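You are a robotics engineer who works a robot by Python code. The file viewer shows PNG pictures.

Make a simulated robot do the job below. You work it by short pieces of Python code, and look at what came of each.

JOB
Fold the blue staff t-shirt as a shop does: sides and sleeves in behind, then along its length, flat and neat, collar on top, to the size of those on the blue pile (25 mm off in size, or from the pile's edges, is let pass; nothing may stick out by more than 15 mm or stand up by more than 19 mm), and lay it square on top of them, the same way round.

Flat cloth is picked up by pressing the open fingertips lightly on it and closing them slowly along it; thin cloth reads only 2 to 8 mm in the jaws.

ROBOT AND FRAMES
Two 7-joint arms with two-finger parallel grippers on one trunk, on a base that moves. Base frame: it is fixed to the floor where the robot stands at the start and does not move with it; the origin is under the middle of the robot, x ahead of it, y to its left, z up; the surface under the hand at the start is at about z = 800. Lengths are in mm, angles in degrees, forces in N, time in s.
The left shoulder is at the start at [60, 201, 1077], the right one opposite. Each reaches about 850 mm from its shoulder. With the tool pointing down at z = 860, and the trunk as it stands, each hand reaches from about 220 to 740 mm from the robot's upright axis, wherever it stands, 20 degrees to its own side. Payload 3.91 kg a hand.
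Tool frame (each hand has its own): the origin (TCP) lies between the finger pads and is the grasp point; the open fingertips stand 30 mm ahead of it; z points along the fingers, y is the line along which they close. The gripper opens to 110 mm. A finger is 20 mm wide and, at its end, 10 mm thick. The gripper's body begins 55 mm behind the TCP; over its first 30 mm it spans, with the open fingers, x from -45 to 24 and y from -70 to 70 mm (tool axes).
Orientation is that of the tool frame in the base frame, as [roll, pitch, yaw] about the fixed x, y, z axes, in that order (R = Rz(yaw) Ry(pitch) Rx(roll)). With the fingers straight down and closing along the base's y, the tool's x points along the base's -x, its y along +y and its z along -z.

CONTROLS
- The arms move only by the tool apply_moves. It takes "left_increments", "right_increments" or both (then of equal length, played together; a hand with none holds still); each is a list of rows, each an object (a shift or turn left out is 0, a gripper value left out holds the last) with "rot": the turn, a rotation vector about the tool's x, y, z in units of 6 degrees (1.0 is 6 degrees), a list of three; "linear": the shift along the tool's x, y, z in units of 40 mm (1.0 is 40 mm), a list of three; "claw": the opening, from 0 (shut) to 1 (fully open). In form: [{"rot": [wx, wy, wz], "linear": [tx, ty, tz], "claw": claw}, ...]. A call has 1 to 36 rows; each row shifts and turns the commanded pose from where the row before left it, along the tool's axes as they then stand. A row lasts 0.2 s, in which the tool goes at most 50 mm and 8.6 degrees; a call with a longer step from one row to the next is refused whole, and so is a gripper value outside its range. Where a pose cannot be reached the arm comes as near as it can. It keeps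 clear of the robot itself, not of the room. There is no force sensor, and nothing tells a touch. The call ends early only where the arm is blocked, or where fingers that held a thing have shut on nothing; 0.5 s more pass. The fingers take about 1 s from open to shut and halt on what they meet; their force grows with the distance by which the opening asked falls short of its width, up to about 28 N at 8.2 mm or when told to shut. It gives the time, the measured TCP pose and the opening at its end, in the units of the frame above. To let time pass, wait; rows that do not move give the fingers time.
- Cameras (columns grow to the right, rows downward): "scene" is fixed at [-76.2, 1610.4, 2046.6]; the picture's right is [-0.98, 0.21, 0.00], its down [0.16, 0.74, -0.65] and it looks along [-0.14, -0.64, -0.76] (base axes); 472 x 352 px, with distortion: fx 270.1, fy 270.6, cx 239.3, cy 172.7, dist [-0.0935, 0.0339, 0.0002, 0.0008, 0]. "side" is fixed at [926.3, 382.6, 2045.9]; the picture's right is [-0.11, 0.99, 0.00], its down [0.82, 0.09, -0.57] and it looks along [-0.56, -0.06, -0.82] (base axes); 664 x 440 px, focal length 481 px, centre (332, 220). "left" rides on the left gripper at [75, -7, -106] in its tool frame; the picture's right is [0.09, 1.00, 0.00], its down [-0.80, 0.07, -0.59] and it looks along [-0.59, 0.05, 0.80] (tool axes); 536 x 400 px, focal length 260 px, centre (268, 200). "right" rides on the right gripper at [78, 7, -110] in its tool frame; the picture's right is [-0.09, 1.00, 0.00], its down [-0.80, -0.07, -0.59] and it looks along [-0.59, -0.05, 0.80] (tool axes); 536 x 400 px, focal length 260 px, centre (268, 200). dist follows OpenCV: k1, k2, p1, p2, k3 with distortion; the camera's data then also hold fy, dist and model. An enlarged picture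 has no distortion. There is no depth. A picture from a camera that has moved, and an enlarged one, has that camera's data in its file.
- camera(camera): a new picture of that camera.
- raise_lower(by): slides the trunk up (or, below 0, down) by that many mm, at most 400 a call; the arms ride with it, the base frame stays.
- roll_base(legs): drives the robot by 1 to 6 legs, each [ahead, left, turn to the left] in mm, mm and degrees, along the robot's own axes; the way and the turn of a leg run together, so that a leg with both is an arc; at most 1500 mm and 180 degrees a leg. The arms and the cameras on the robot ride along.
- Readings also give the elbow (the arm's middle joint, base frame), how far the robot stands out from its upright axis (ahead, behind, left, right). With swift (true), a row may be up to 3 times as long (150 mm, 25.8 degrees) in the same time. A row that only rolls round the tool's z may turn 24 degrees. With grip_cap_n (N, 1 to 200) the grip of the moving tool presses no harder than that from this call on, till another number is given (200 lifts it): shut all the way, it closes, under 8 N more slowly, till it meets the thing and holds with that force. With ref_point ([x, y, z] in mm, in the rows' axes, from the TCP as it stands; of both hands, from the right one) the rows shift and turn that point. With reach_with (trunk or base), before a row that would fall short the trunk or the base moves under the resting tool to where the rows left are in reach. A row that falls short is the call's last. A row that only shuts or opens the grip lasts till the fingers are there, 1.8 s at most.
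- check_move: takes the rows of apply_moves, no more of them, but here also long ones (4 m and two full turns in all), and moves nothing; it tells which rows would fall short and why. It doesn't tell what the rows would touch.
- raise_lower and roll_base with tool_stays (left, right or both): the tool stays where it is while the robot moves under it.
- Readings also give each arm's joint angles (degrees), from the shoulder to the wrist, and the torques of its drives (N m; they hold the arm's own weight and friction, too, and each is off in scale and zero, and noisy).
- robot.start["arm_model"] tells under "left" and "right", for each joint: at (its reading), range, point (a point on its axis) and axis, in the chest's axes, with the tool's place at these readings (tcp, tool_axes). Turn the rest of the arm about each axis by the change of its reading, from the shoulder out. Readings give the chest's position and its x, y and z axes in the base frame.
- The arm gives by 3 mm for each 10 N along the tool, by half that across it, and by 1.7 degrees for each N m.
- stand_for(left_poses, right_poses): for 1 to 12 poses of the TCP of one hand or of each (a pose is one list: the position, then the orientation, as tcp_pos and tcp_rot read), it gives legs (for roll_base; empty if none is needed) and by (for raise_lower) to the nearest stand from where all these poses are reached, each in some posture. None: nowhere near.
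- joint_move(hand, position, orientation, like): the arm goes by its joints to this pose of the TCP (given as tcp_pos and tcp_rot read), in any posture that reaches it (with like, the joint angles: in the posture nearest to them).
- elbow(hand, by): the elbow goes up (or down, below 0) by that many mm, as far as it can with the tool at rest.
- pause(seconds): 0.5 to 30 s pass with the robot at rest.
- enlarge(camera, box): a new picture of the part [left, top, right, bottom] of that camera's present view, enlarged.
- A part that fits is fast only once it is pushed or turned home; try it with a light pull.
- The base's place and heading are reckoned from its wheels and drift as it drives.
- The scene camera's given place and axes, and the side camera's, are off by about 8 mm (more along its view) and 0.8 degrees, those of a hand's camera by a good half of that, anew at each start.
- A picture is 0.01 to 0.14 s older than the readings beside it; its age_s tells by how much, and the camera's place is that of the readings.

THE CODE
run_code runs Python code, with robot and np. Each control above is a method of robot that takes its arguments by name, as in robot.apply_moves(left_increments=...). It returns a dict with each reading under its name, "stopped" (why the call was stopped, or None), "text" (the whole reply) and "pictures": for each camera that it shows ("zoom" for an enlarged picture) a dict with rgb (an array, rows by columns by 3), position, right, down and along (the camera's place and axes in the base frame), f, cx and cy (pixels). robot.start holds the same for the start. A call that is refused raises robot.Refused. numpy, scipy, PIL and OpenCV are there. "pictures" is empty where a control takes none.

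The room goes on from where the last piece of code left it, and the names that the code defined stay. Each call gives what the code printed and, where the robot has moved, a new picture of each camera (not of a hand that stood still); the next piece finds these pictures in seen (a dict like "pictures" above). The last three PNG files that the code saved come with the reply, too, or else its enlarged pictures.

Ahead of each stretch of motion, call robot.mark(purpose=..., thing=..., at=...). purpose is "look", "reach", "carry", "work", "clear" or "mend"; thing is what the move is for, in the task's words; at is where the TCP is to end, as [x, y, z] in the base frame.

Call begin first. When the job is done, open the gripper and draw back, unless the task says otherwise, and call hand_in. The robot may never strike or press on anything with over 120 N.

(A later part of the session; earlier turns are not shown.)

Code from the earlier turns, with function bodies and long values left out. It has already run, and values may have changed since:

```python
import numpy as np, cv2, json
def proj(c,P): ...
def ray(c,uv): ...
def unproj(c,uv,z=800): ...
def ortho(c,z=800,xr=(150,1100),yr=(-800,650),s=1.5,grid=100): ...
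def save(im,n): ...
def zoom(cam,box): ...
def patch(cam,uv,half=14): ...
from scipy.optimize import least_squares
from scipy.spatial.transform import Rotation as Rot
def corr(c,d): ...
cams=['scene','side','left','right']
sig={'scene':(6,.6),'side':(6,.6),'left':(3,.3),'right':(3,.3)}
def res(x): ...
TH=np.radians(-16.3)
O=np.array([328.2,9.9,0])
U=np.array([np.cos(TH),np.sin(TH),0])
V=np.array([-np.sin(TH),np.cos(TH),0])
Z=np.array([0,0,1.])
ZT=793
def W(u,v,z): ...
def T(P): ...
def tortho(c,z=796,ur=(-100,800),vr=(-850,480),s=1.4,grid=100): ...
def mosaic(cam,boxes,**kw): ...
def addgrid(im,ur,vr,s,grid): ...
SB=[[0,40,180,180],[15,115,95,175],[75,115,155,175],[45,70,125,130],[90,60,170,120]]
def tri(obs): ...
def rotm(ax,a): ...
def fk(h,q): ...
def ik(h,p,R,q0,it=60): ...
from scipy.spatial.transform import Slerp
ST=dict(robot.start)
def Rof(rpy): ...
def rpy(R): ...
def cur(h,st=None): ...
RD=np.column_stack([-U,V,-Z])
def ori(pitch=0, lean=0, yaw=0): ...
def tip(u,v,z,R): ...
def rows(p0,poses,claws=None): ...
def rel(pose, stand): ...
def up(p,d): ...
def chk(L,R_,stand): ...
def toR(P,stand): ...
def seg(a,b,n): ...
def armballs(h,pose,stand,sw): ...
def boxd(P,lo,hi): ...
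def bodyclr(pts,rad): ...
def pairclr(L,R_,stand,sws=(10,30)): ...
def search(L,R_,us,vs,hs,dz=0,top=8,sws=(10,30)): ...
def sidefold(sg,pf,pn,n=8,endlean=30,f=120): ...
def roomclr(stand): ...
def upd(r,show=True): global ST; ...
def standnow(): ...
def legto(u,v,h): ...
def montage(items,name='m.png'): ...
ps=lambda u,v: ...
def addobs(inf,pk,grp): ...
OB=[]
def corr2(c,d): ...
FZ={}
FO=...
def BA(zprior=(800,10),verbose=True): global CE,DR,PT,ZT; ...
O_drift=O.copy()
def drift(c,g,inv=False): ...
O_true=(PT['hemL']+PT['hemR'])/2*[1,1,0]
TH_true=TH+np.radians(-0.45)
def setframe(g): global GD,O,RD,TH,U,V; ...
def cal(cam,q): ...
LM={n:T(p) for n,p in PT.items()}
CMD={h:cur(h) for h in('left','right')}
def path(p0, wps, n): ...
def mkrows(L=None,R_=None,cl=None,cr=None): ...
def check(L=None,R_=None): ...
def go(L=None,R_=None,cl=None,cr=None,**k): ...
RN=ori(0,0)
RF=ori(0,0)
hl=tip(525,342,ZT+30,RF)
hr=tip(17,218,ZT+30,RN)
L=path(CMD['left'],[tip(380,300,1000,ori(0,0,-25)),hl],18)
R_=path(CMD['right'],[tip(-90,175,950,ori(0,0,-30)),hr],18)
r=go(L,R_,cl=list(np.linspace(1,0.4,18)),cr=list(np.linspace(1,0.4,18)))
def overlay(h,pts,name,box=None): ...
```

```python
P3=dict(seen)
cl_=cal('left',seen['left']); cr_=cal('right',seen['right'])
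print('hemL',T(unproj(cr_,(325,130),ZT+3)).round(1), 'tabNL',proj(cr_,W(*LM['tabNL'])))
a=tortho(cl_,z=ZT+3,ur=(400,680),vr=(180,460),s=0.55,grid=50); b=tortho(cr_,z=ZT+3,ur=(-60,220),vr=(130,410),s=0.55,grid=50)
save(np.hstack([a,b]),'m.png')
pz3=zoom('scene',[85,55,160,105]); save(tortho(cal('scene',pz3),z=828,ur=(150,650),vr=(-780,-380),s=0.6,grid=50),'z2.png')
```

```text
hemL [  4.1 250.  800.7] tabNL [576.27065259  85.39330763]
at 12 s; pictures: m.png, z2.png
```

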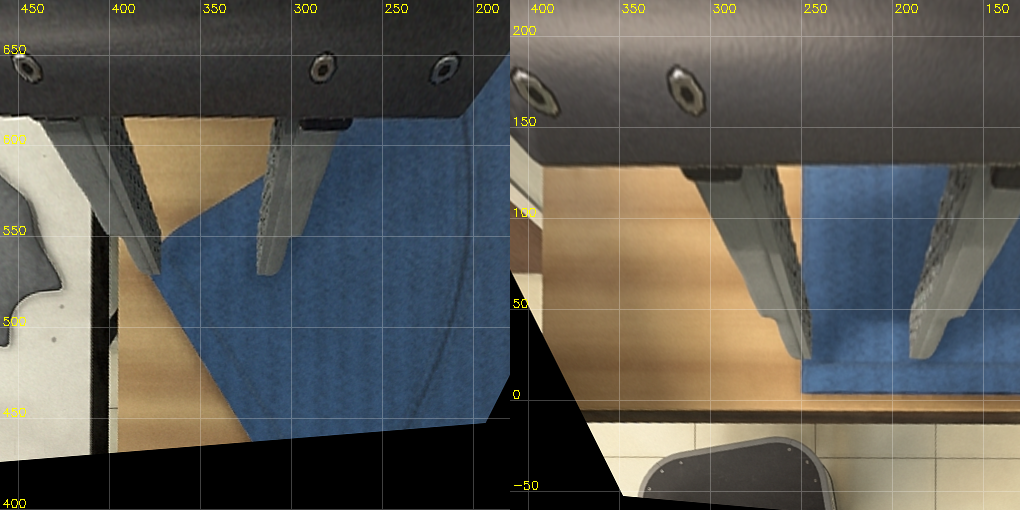

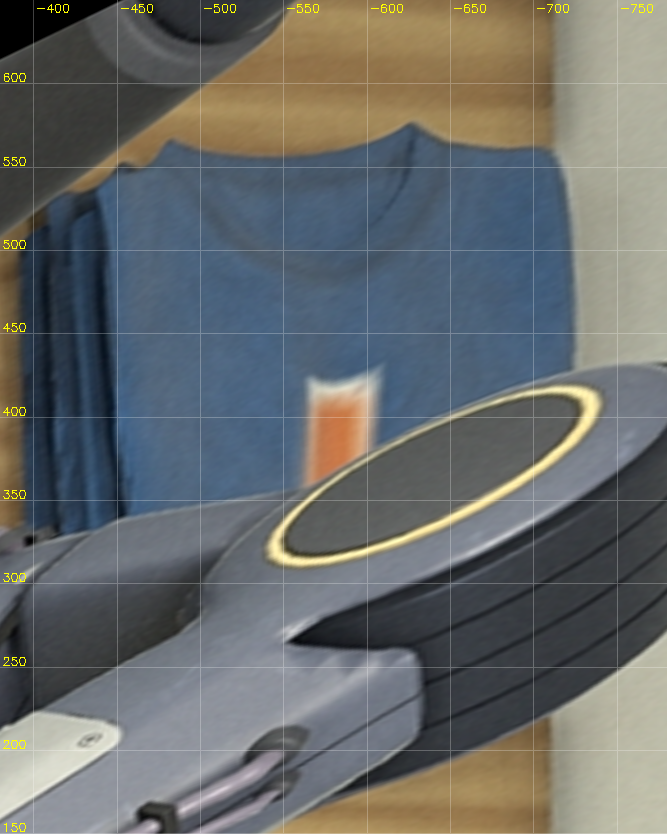

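```python
O=O+4.5*U+1*V
gl=tip(527,340,ZT+1,RF); gr=tip(17,217,ZT+1,RN)
r=go(path(CMD['left'],[gl],4),path(CMD['right'],[gr],4))
```

```text
stopped: None clock 12.6 stand [-134.4  503.7  -80.2   41.1]
left tip [527.1 340.9 803.2] w 44.1 q [45.7, 44.0, -27.3, 84.9, 16.1, 37.1, 5.7]
right tip [ 18.1 217.1 802.3] w 44.1 q [-37.9, 67.9, 9.5, 104.4, -49.5, 31.8, 10.0]
left err [0.1 0.9 4.5] 0.2 tq [-2.73, -13.74, -1.18, -3.56, 0.07, -0.5, 0.03]
right err [1.  0.3 3.6] 0.3 tq [-3.6, -10.66, 1.5, -1.61, 0.02, -0.23, -0.01]
at 13 s; pictures: scene, right, left, side
```

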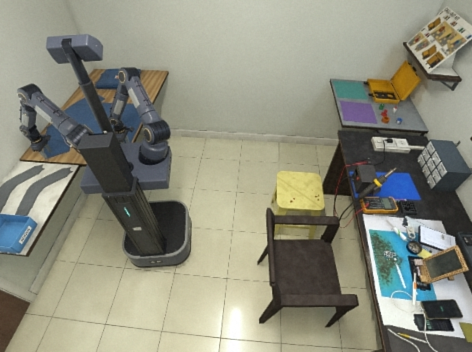

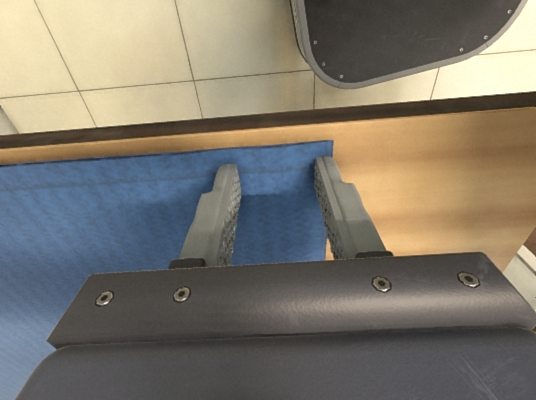

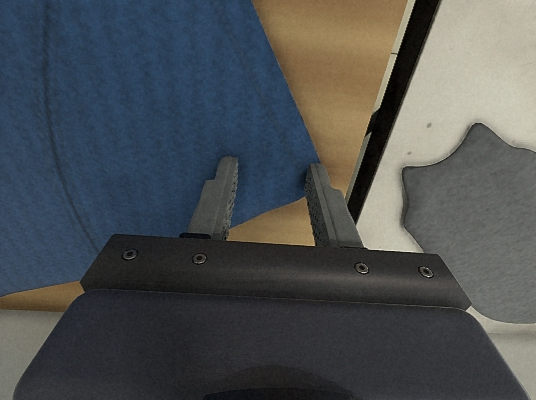

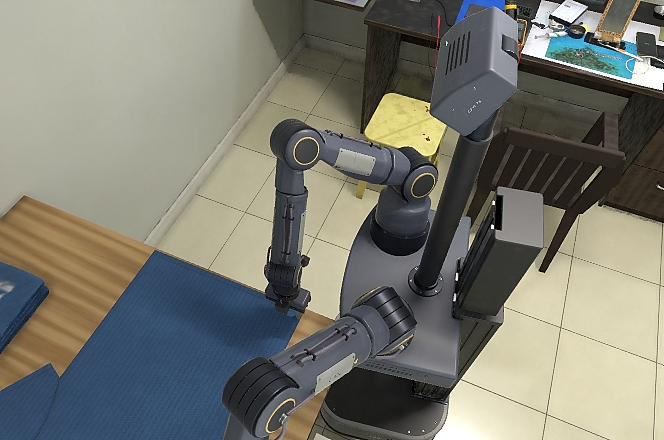

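```python
ZT=800.
robot.mark(purpose='work',thing='pinch the left sleeve and hem corner of the blue staff t-shirt',at=[float(x) for x in gl[0]])
gl=tip(527,340,ZT+0.3,RF); gr=tip(17,217,ZT-0.3,RN)
cl=list(np.linspace(0.4,0,8)[1:])+[0]
r=go([gl]*8,[gr]*8,cl=cl,cr=cl)
def hz(h,box=(180,100,380,270)): return zoom(h,list(box))['rgb'][::-1,::-1]
save(np.hstack([hz('left'),hz('right')]),'m.png')
```

```text
stopped: None clock 20.5 stand [-134.4  503.7  -80.2   40.5]
left tip [528.2 340.4 803.3] w 5.8 q [45.6, 43.9, -27.3, 84.8, 16.0, 37.1, 5.7]
right tip [ 19.2 216.5 802.5] w 6.7 q [-37.9, 67.9, 9.7, 104.0, -49.2, 32.5, 9.7]
left err [1.2 0.4 3. ] 0.2 tq [-3.0, -14.07, -1.23, -2.53, 0.01, -0.01, -0.02]
right err [ 2.3 -0.3  2.8] 0.4 tq [-3.47, -12.05, 1.81, -1.58, 0.02, -0.11, -0.03]
at 21 s; pictures: scene, right, left, side, m.png
```

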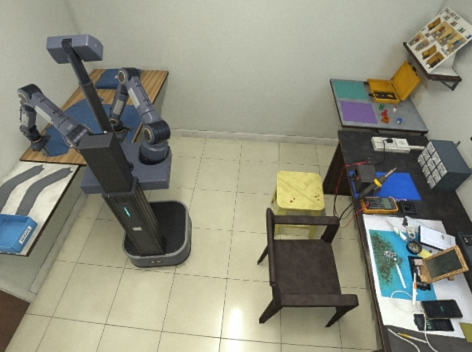

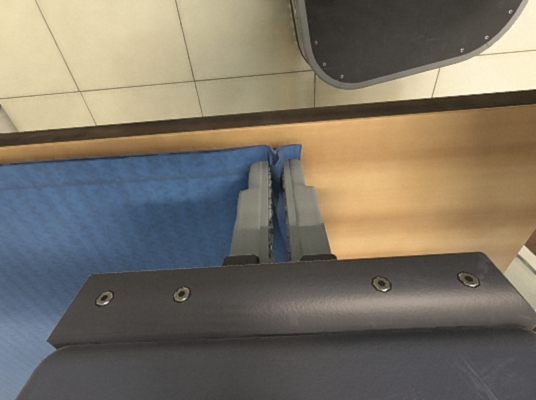

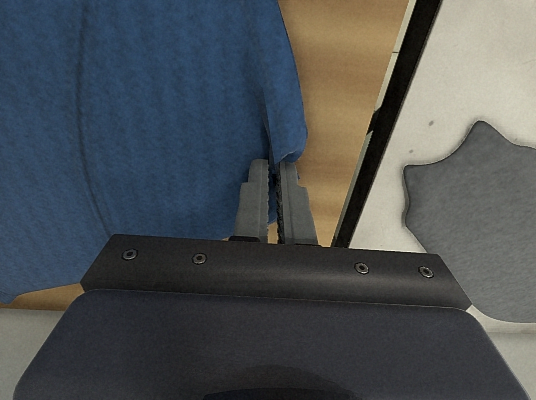

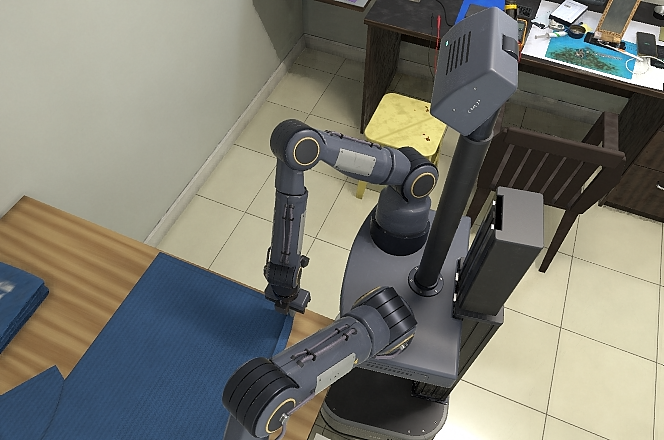

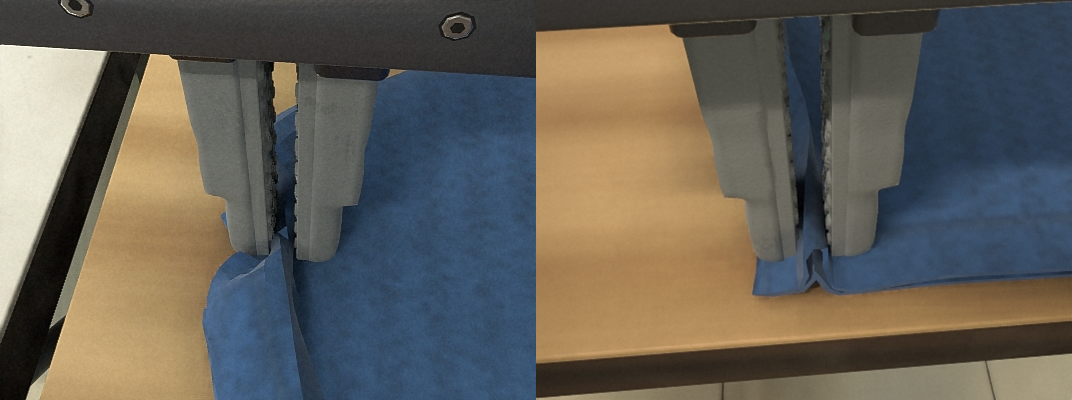

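```python
def mosaic(cam,boxes,z=None,ur=(-100,800),vr=(-850,480),s=1.4,grid=100):
    out=None; z=ZT+3 if z is None else z
    for b in boxes:
        q=cal(cam,zoom(cam,b)); im=tortho(q,grid=0,z=z,ur=ur,vr=vr,s=s)
        m=cv2.erode((im.sum(2)>0).astype(np.uint8),np.ones((5,5)))>0
        if out is None: out=im
        else: out[m]=im[m]
    return addgrid(out,ur,vr,s,grid)
SD=[[0,200,380,440],[0,300,200,440],[120,220,340,370]]
def views(ur=(-60,760),vr=(-450,420),s=1.0,z=None,grid=50):
    save(mosaic('scene',SB,z=z,ur=ur,vr=vr,s=s,grid=grid),'t1.png'); save(mosaic('side',SD,z=z,ur=ur,vr=vr,s=s,grid=grid),'t2.png')
views()
c0=cal('side',P3['side'])
for n,p in(('hemR',(155,250)),('pitR',(59.4,377))): print('before',n,T(unproj(c0,p,ZT+3)).round(1))
```

```text
before hemR [  -2.3 -247.2  803. ]
before pitR [ 410.9 -248.4  803. ]
at 21 s; pictures: t1.png, t2.png
```

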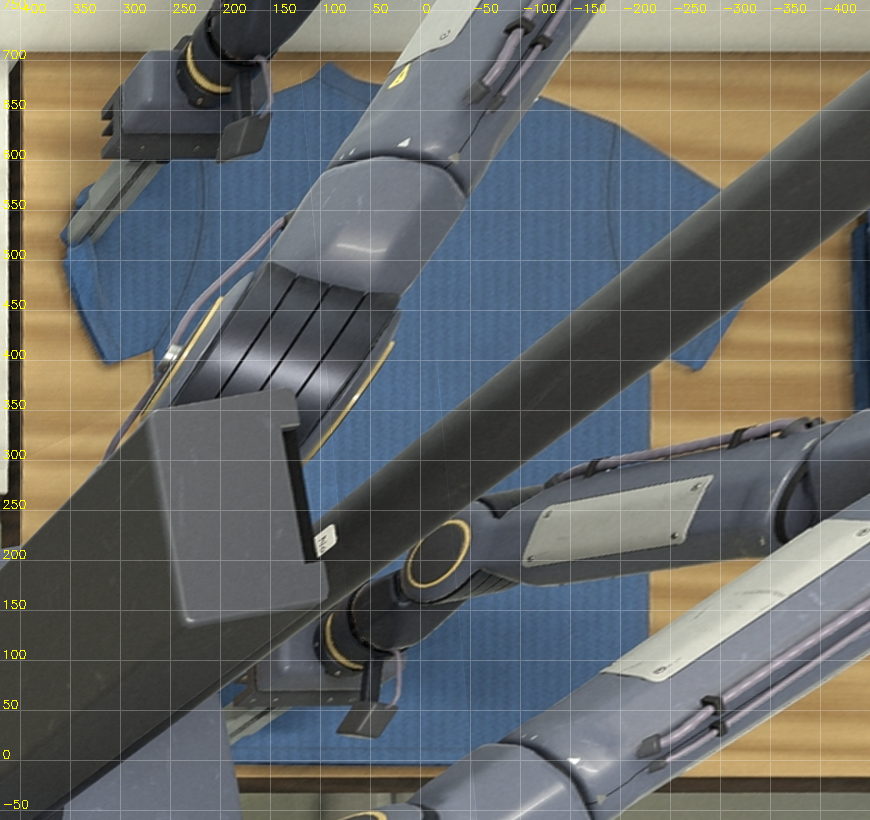

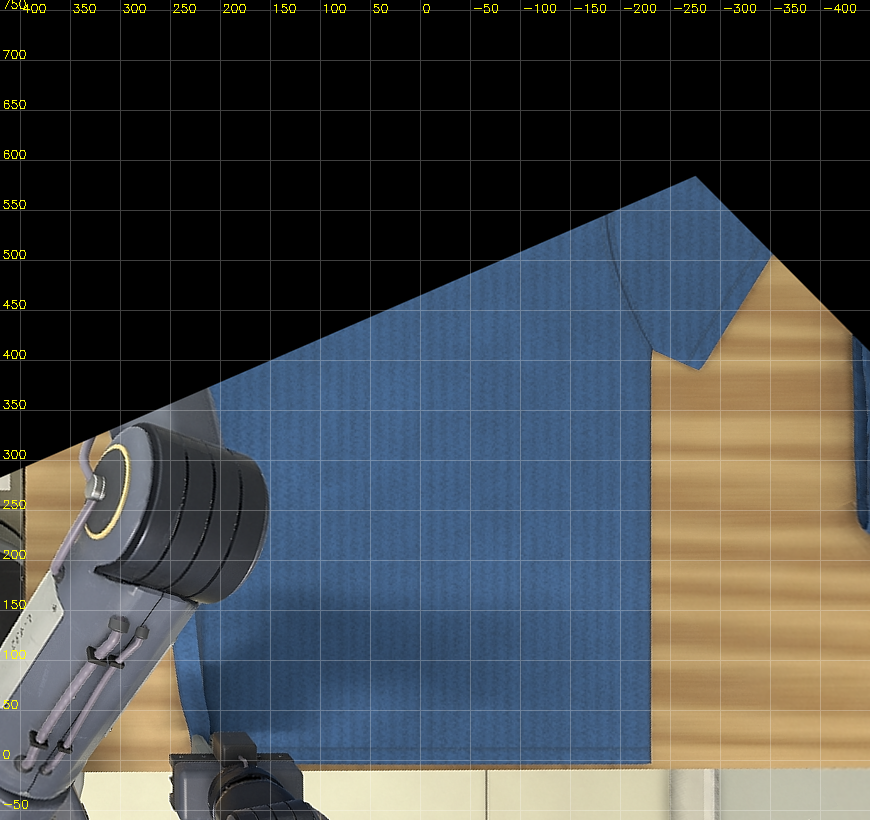

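```python
C=17.
F1=[tip(527,325,ZT+55,ori(3,6)),tip(527,275,ZT+120,ori(10,16)),tip(527,210,ZT+150,ori(16,25))]
N1=[tip(18,213,ZT+18,ori(0,6)),tip(18,207,ZT+30,ori(0,16)),tip(18,199,ZT+38,ori(0,25))]
L=path(CMD['left'],F1,9); R_=path(CMD['right'],N1,9)
check(L,R_)
s0=standnow()
for ride in(95,105):
  for pf,el in((25,35),(30,35),(30,40)):
    st=s0+[0,-ride,0,0]
    F2=[tip(527,30,ZT+110,ori(22,32)),tip(527,-27,ZT+14,ori(pf,el))]; N2=[tip(18,96,ZT+25,ori(0,32)),tip(18,96,ZT+14,ori(0,el))]
    relp=lambda p:(p[0]+ride*V,p[1])
    print(ride,pf,el,pairclr(F2[1],N2[1],st))
    kw=mkrows(L+path(L[-1],[relp(p) for p in F2],9),R_+path(R_[-1],[relp(p) for p in N2],9)); print(robot.check_move(**kw)['text'].split('\nat ')[0])
```

```text
left_increments max step 30.5 4.3
right_increments max step 8.3 3.4
every row is in reach
95 25 35 -999
every row is in reach
95 30 35 -999
every row is in reach
95 30 40 -999
left hand would fall short: row 18 (row 18: joint 4 at its end (1 is at the shoulder); short by 5.0 mm and 0.0 degrees; the last pose is in reach with the trunk moved by -50.0 mm; with reach_with the robot looks for a place from which the rows are in reach)
105 25 35 -999
every row is in reach
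105 30 35 25.85062347843217
every row is in reach
105 30 40 -999
every row is in reach
at 21 s; pictures: scene, side
```

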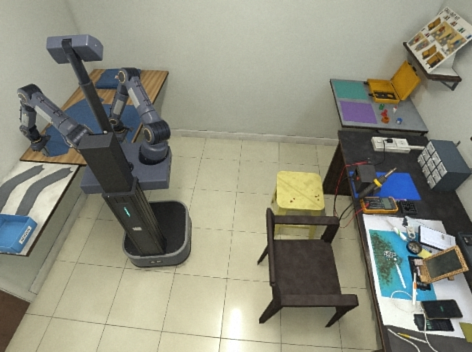

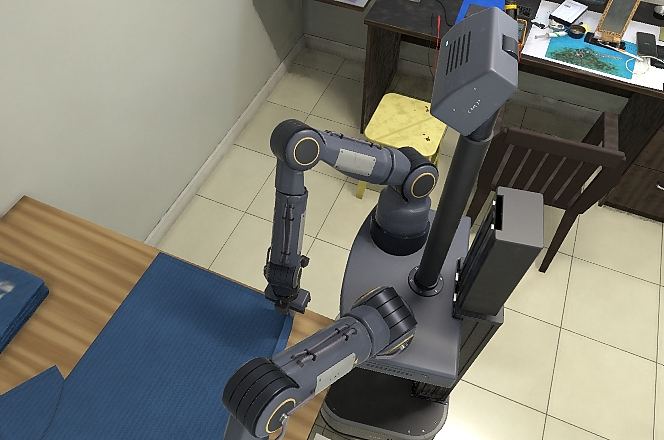

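```python
N1=[tip(18,211,ZT+18,ori(0,6)),tip(18,205,ZT+30,ori(0,16)),tip(18,198,ZT+38,ori(0,25))]
L=path(CMD['left'],F1,9); R_=path(CMD['right'],N1,9)
robot.mark(purpose='work',thing='fold the left side and sleeve of the blue staff t-shirt in',at=[float(x) for x in tip(527,-27,ZT+14,ori(28,35))[0]])
r=go(L,R_)
```

```text
stopped: None clock 23.3 stand [-134.4  503.7  -80.2   40.5]
left tip [527.6 210.8 950.3] w 3.5 q [7.1, 50.2, -52.6, 70.0, -7.1, 61.8, 40.5]
right tip [ 18.6 198.4 838.3] w 4.1 q [-14.5, 72.0, 27.4, 88.7, -31.0, 57.3, -20.2]
left err [0.7 0.8 0.4] 0.2 tq [-5.81, -16.57, -3.2, -4.97, -0.51, 0.12, -0.05]
right err [0.5 0.4 0.3] 0.2 tq [-4.84, -16.31, 4.62, -1.89, 0.41, 0.21, 0.0]
at 23 s; pictures: scene, right, left, side
```

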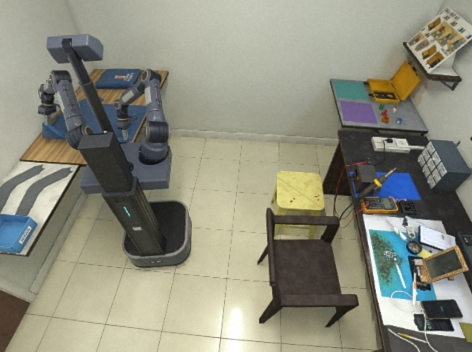

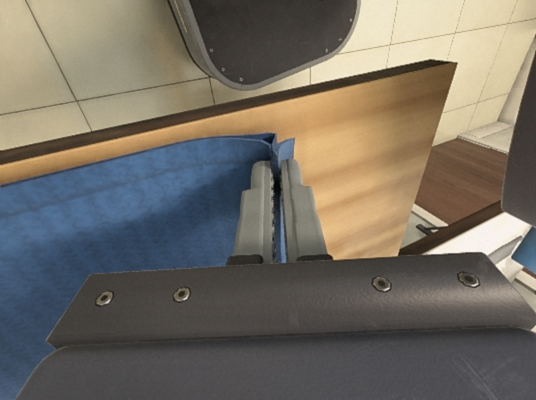

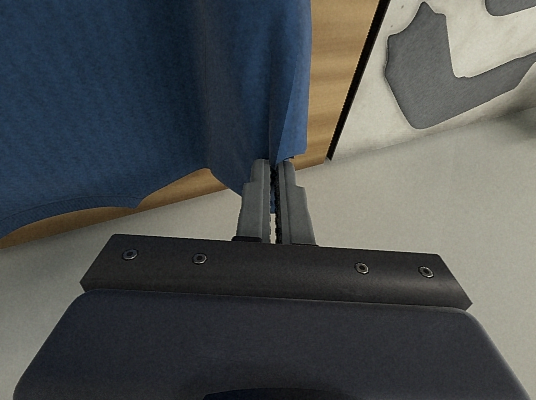

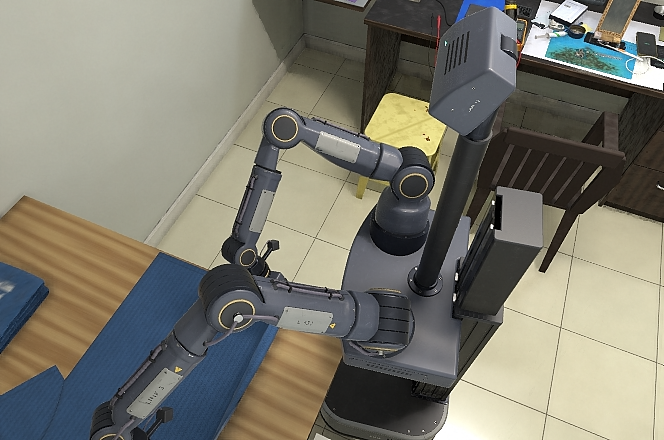

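```python
def roll(u,v,h,**k):
    x0,y0,h0=ST['robot x, y, heading']
    r=upd(robot.roll_base(legs=[legto(u,v,h)],**k))
    for hh in('left','right'): CMD[hh]=cur(hh)
    if r['stopped']: print(r['text'])
    return r
s0=standnow()
r=roll(s0[0],s0[1]-100,s0[2])
def big(cam,box,name,fx=2): save(cv2.resize(zoom(cam,box)['rgb'],None,fx=fx,fy=fx,interpolation=cv2.INTER_CUBIC),name)
big('scene',[25,85,145,175],'z1.png')
```

```text
stopped: None clock 25.2 stand [-135.3  405.8  -80.2   40.4]
left tip [526.3 108.2 949.9] w 3.5 q [7.1, 50.2, -52.6, 70.0, -7.1, 61.8, 40.5]
right tip [ 17.4  97.1 837.9] w 4.1 q [-14.5, 72.0, 27.4, 88.7, -31.0, 57.3, -20.2]
at 25 s; pictures: scene, right, left, side, z1.png
```

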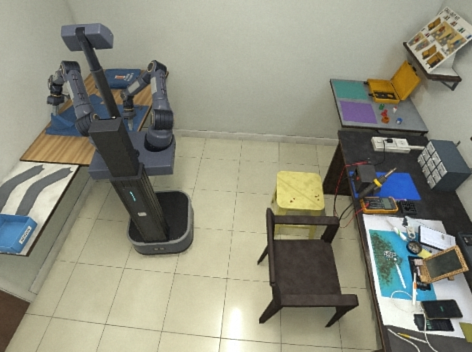

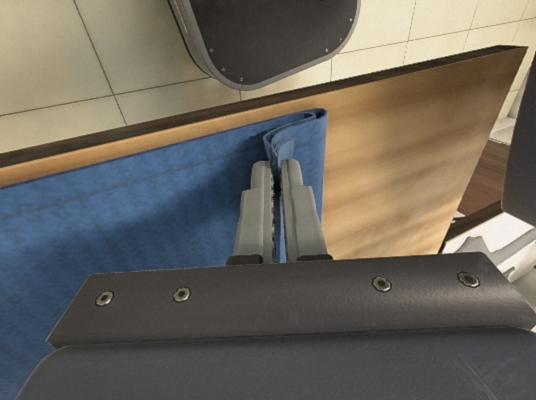

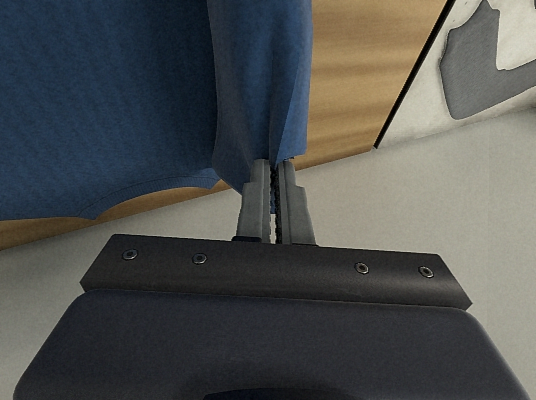

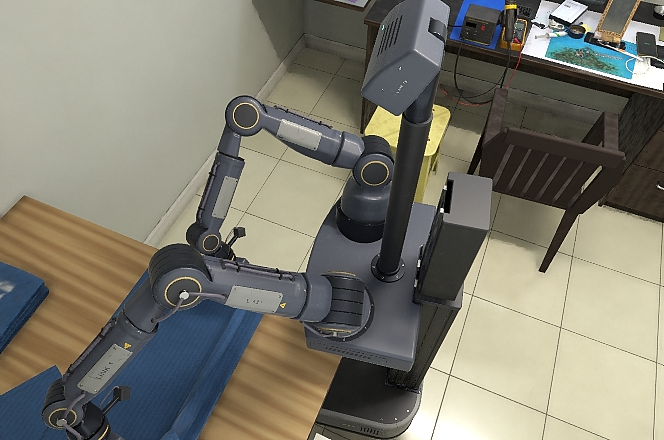

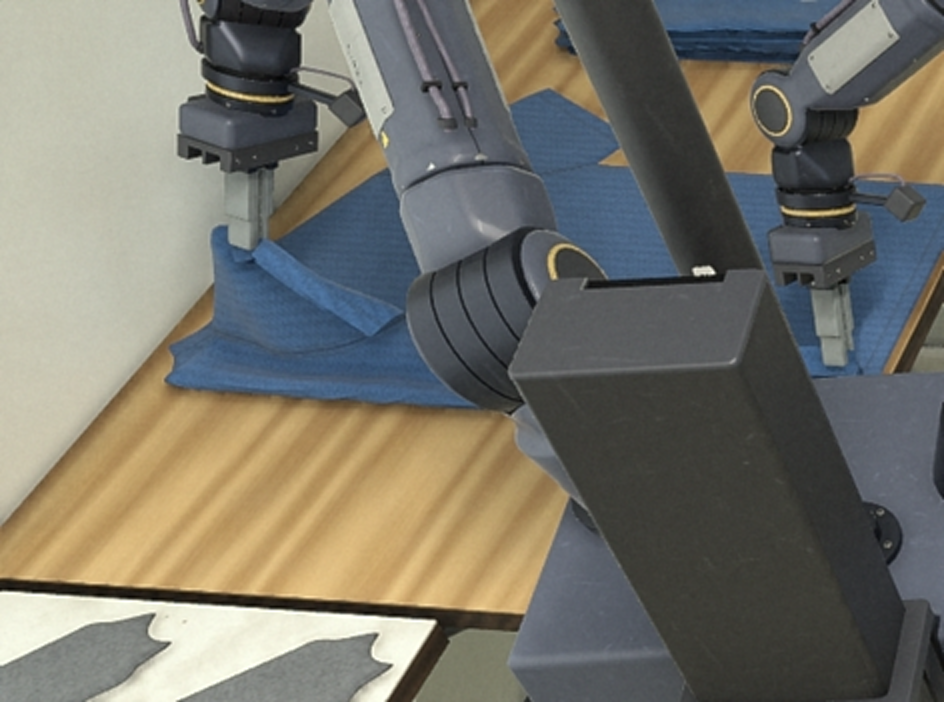

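```python
F2=[tip(527,35,ZT+108,ori(23,32)),tip(527,-12,ZT+50,ori(28,35)),tip(527,-25,ZT+15,ori(30,36))]; N2=[tip(18,96,ZT+28,ori(0,33)),tip(18,95,ZT+15,ori(0,40))]
L=path(CMD['left'],F2,10); R_=path(CMD['right'],N2,10)
t_=robot.check_move(**mkrows(L,R_))['text']; print(t_[:200])
if t_.startswith('every'):
    r=go(L,R_); big('scene',[25,85,145,175],'z1.png'); views(vr=(-400,300),s=0.9)
```

```text
every row is in reach
stopped: None clock 28.0 stand [-135.4  405.9  -80.2   40.5]
left tip [527.4 -24.6 814.9] w 3.5 q [16.3, 86.5, -52.5, 24.8, -10.0, 77.6, 54.5]
right tip [ 18.   95.7 815.4] w 4.1 q [-8.8, 82.8, 30.0, 75.3, -24.6, 70.1, -30.6]
left err [ 0.5  0.4 -0. ] 0.2 tq [-8.08, -21.25, -2.11, -4.26, -0.43, -0.06, -0.06]
right err [0.1 0.6 0.3] 0.3 tq [-5.88, -17.2, 4.8, -1.28, 0.54, 0.39, 0.01]
at 29 s; pictures: scene, right, left, side, z1.png, t1.png, t2.png
```

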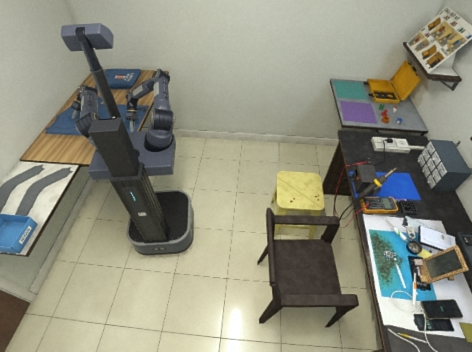

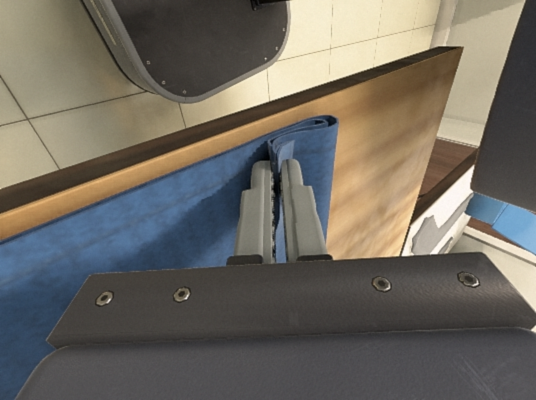

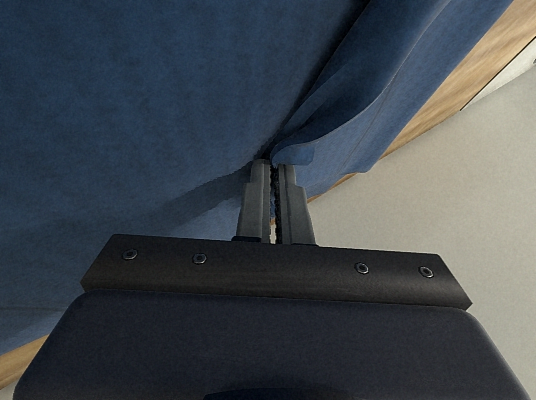

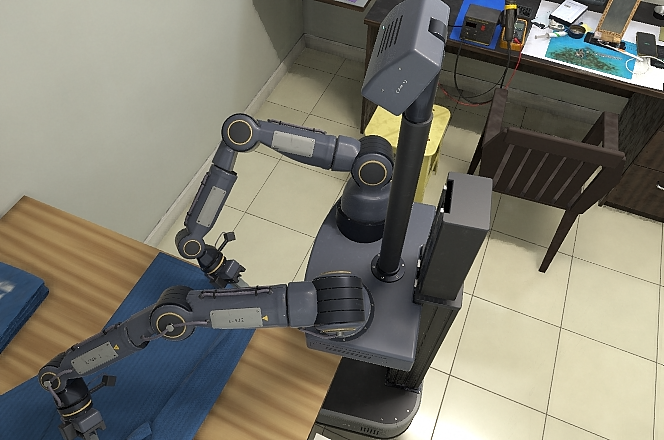

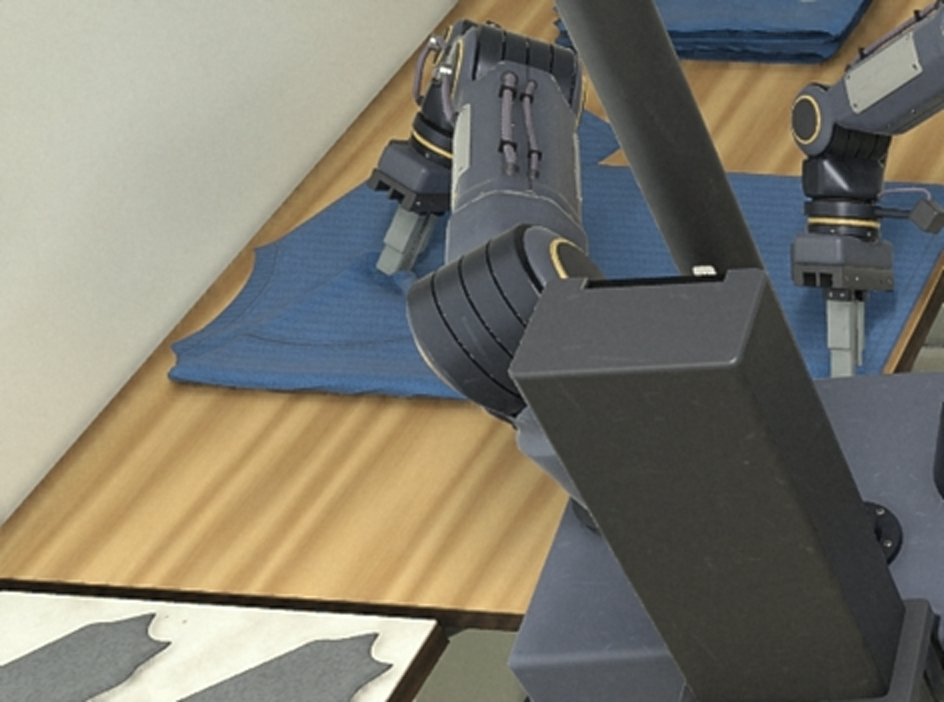

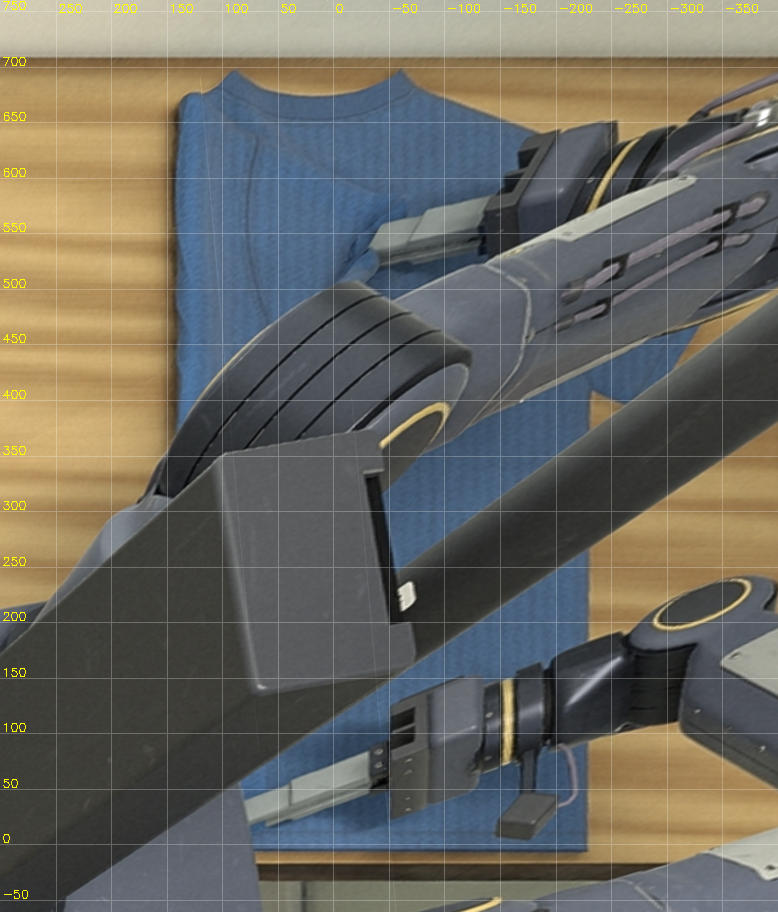

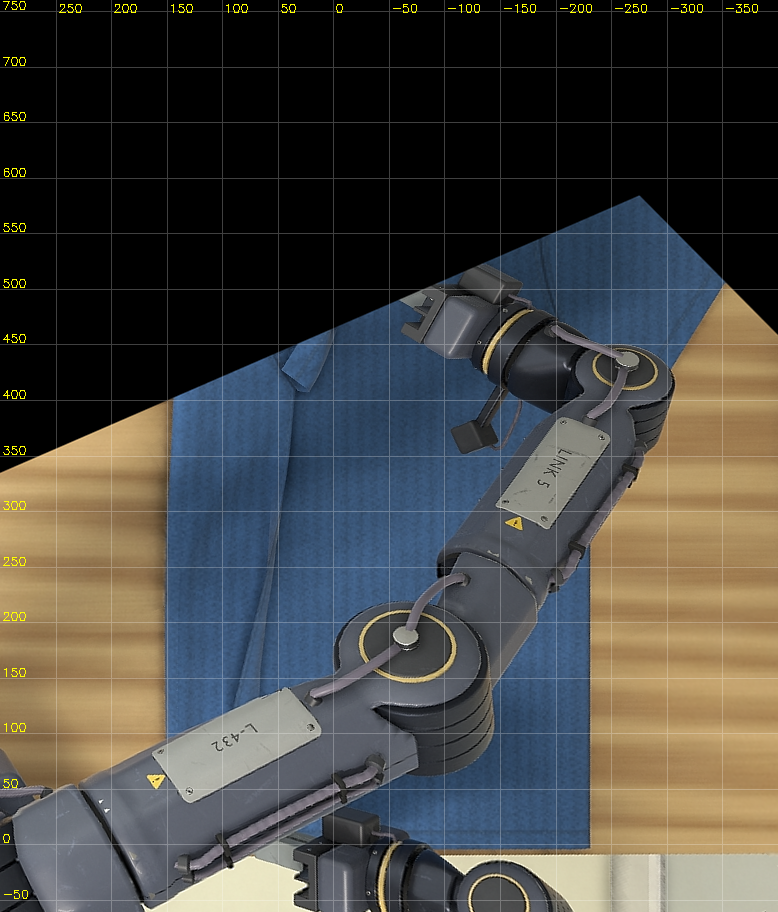

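```python
hl=tip(520,-85,ZT+120,ori(25,5)); hr=tip(18,35,ZT+110,ori(0,5))
robot.mark(purpose='clear',thing='left flap of the blue staff t-shirt',at=[float(x) for x in hl[0]])
def back(p,d): return (p[0]-d*p[1][:,2],p[1])
pl,pr=CMD['left'],CMD['right']
L=[up(pl,1),up(pl,3),up(pl,5)]; R_=[up(pr,1),up(pr,3),up(pr,5)]
L+=path(L[-1],[tip(522,-52,ZT+52,ori(29,28)),hl],8); R_+=path(R_[-1],[tip(18,68,ZT+50,ori(0,32)),hr],8)
cl=[0.22,0.22,0.22,0.25,0.3]+[0.4]*6
t_=robot.check_move(**mkrows(L,R_))['text']; print(t_[:200])
if t_.startswith('every'):
    r=go(L,R_,cl,cl); big('scene',[25,85,145,175],'z1.png'); big('side',[60,260,300,440],'z2.png',1.5)
```

```text
every row is in reach
stopped: None clock 31.8 stand [-135.4  405.9  -80.2   40.5]
left tip [520.1 -83.4 919.8] w 44.4 q [7.5, 62.3, -45.6, 49.0, -1.7, 55.4, 55.2]
right tip [ 18.   35.7 910.5] w 43.8 q [-22.4, 58.1, 23.4, 92.2, -38.5, 56.3, -12.9]
left err [ 0.1  1.6 -0.2] 0.2 tq [-7.57, -20.03, -2.82, -5.43, -0.37, -0.25, -0.05]
right err [-0.1  0.6  0.5] 0.3 tq [-4.89, -15.01, 3.79, -3.84, 0.09, 0.06, -0.03]
at 32 s; pictures: scene, right, left, side, z1.png, z2.png
```

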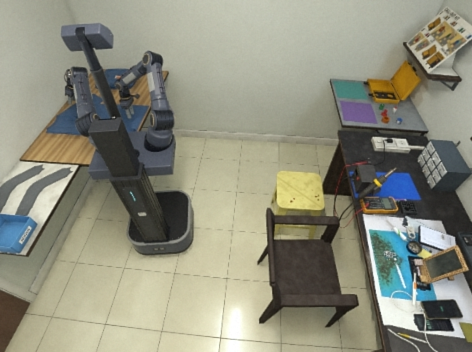

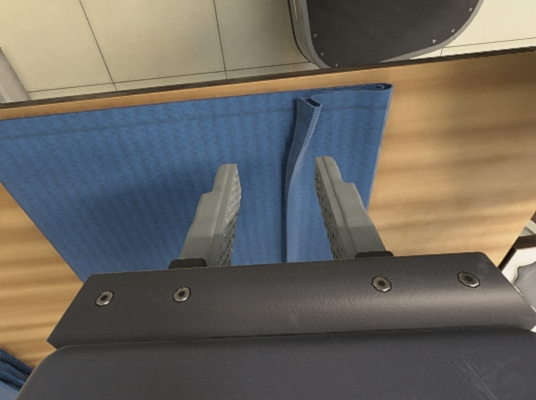

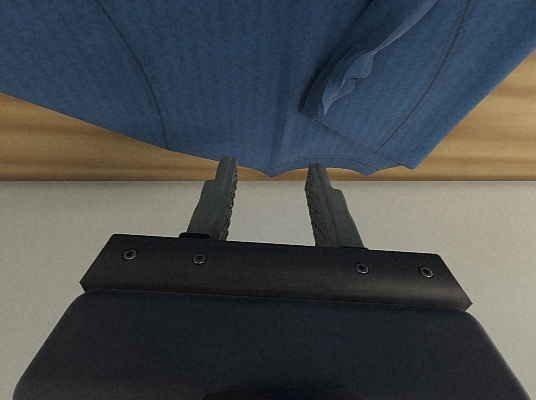

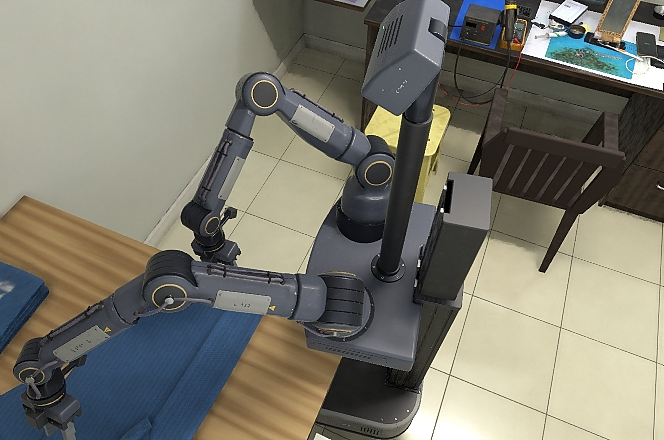

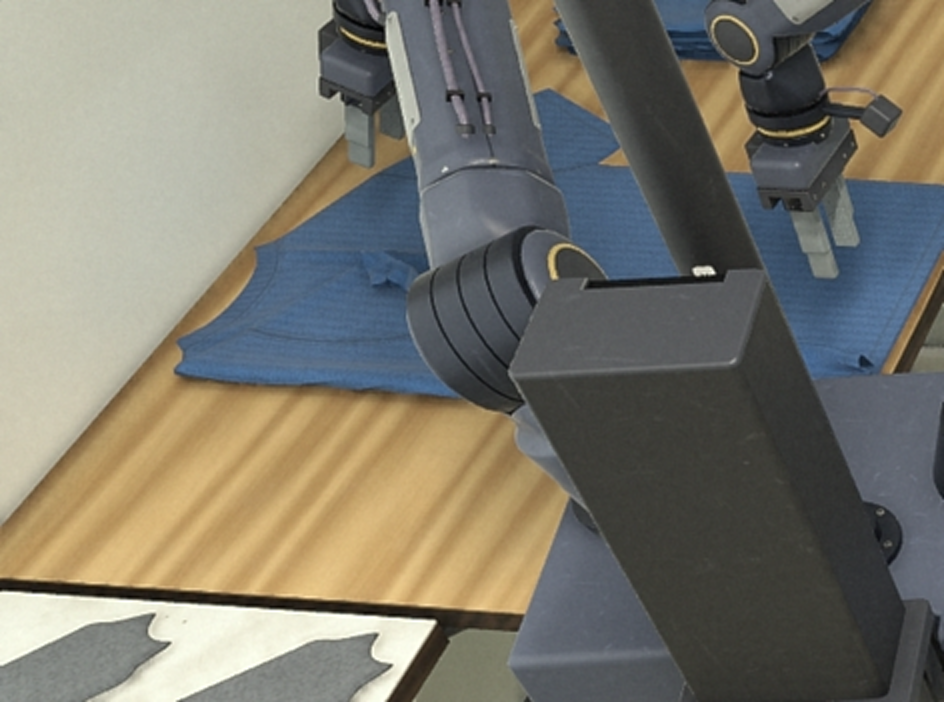

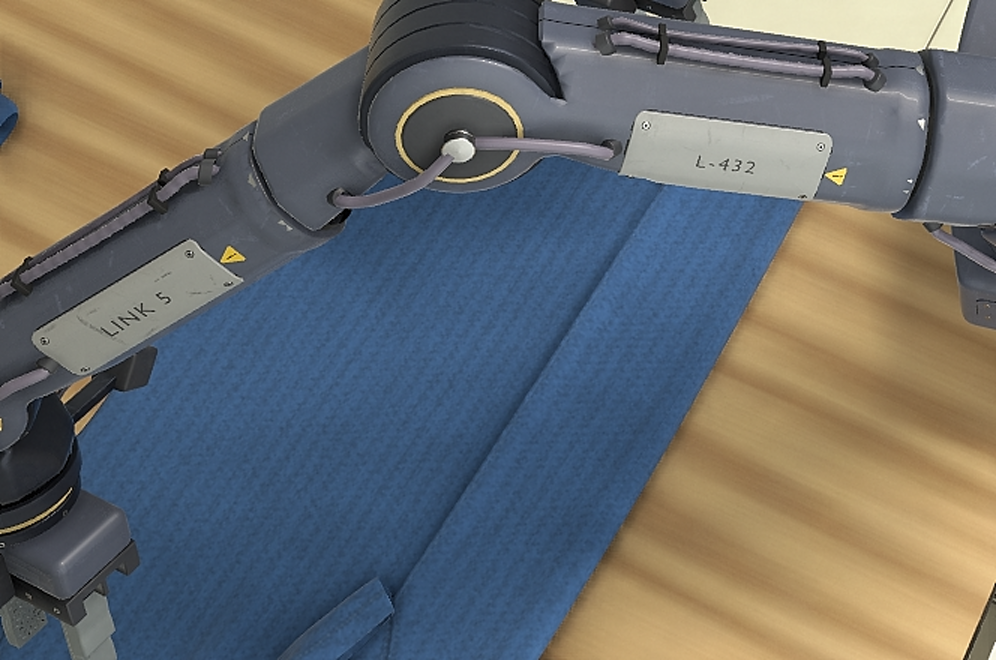

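```python
qa=zoom('left',[270,0,470,150]); qb=zoom('right',[260,70,410,182]); qc=zoom('scene',[45,103,105,148]); qe=zoom('side',[100,390,200,440])
save(np.hstack([qa['rgb'][::-1,::-1],qb['rgb'][::-1,::-1]]),'m.png')
save(np.hstack([cv2.resize(qc['rgb'],(590,440)),qe['rgb']]),'z1.png')
a=tortho(cal('left',seen['left']),z=ZT+6,ur=(380,740),vr=(-160,200),s=0.7,grid=50); b=tortho(cal('right',seen['right']),z=ZT+6,ur=(-60,300),vr=(-160,200),s=0.7,grid=50)
save(np.hstack([a,b]),'z2.png')
```

```text
at 32 s; pictures: m.png, z1.png, z2.png
```

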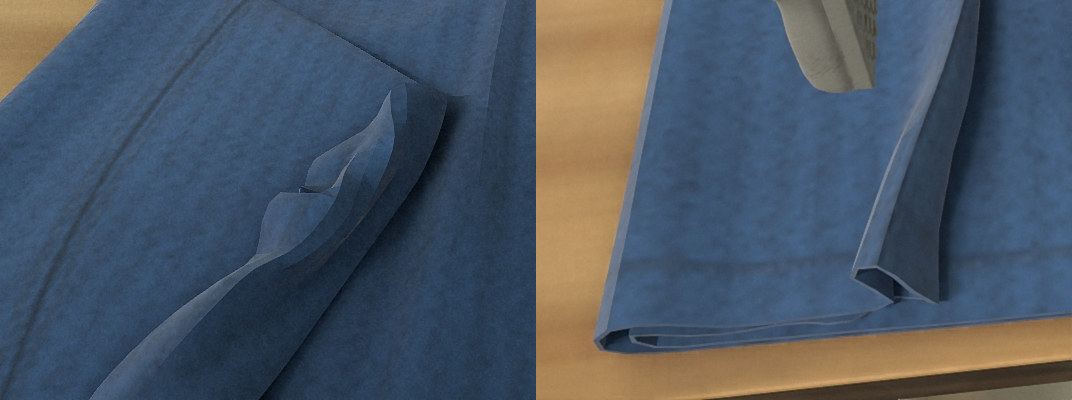

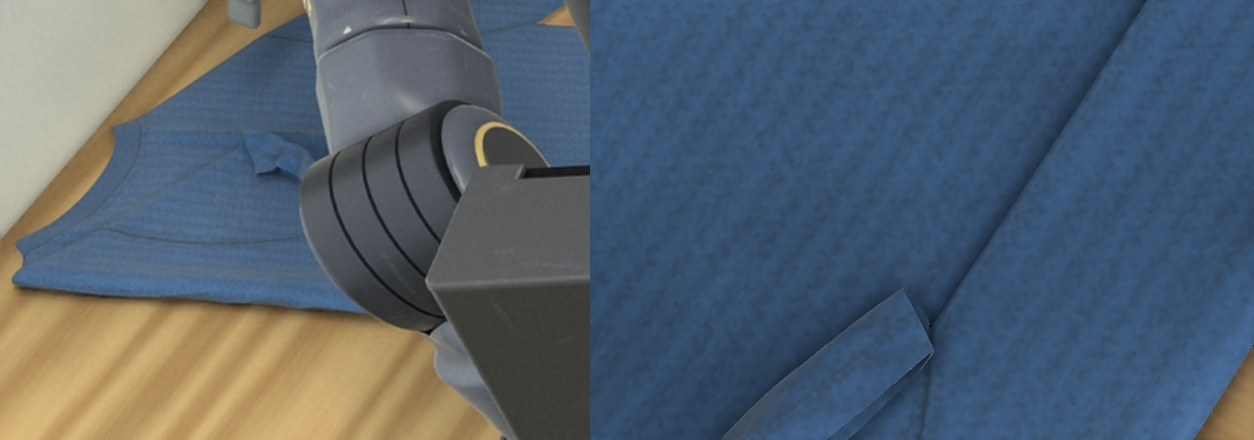

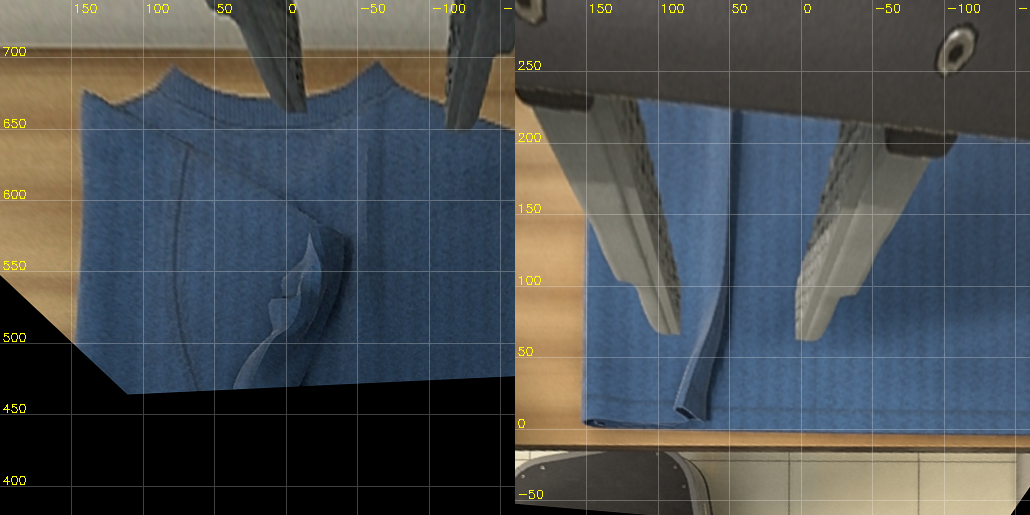

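```python
def lowest(R,w):
    pts=[np.array([x,s_*(w/2+y),z_]) for x in(-9.5,9.5) for s_ in(-1,1) for y,z_ in[(0,30),(4,30),(6,29.6),(8.2,28.2),(10,24)]]
    return min((R@(p-[0,0,30]))[2] for p in pts)
def tipl(u,v,zlow,R,w): return tip(u,v,zlow-lowest(R,w),R)
Rl=ori(0,0,67); Rr=ori(0,15)
a0=tip(524,56,ZT+45,Rl); a1=tip(521,49,ZT+10.7,Rl); a2=tip(474,-62,ZT+10.7,Rl); a3=tip(480,-75,ZT+60,ori(5,0,60))
b0=tipl(22,137,ZT+40,Rr,44); b1=tipl(22,133,ZT+10,Rr,44); b2=tipl(22,55,ZT+9.5,Rr,44); b3=tipl(20,35,ZT+60,ori(0,8),44)
L=path(CMD['left'],[tip(524,20,ZT+90,ori(8,0,45)),a0,a1],12)+path(a1,[a2],10)+path(a2,[a3],4)
R_=path(CMD['right'],[tip(22,115,ZT+85,ori(0,12)),b0,b1],12)+path(b1,[b2],10)+path(b2,[b3],4)
check(L,R_)
robot.mark(purpose='mend',thing='curled cuff and hem corner of the blue staff t-shirt',at=[float(x) for x in a2[0]])
t_=robot.check_move(**mkrows(L,R_))['text']
if t_.startswith('every'):
    r=go(L,R_,0.64,0.4); big('scene',[25,85,145,175],'z1.png'); big('side',[60,260,300,440],'z2.png',1.5)
```

```text
left_increments max step 25.2 8.1
right_increments max step 16.6 2.0
every row is in reach
stopped: None clock 37.5 stand [-135.4  405.9  -80.2   40.4]
left tip [479.8 -73.5 860.2] w 70.2 q [16.4, 67.9, -44.3, 39.1, 20.0, 70.4, 103.3]
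right tip [ 20.4  35.7 863.5] w 43.8 q [-20.3, 64.8, 22.8, 89.8, -40.0, 53.7, -13.9]
left err [-0.2  1.6  0.2] 0.2 tq [-7.24, -20.74, -2.1, -5.59, -0.03, 0.02, -0.04]
right err [ 0.3  0.6 -0.1] 0.2 tq [-5.52, -16.45, 3.96, -3.06, 0.13, -0.03, 0.04]
at 37 s; pictures: scene, right, left, side, z1.png, z2.png
```

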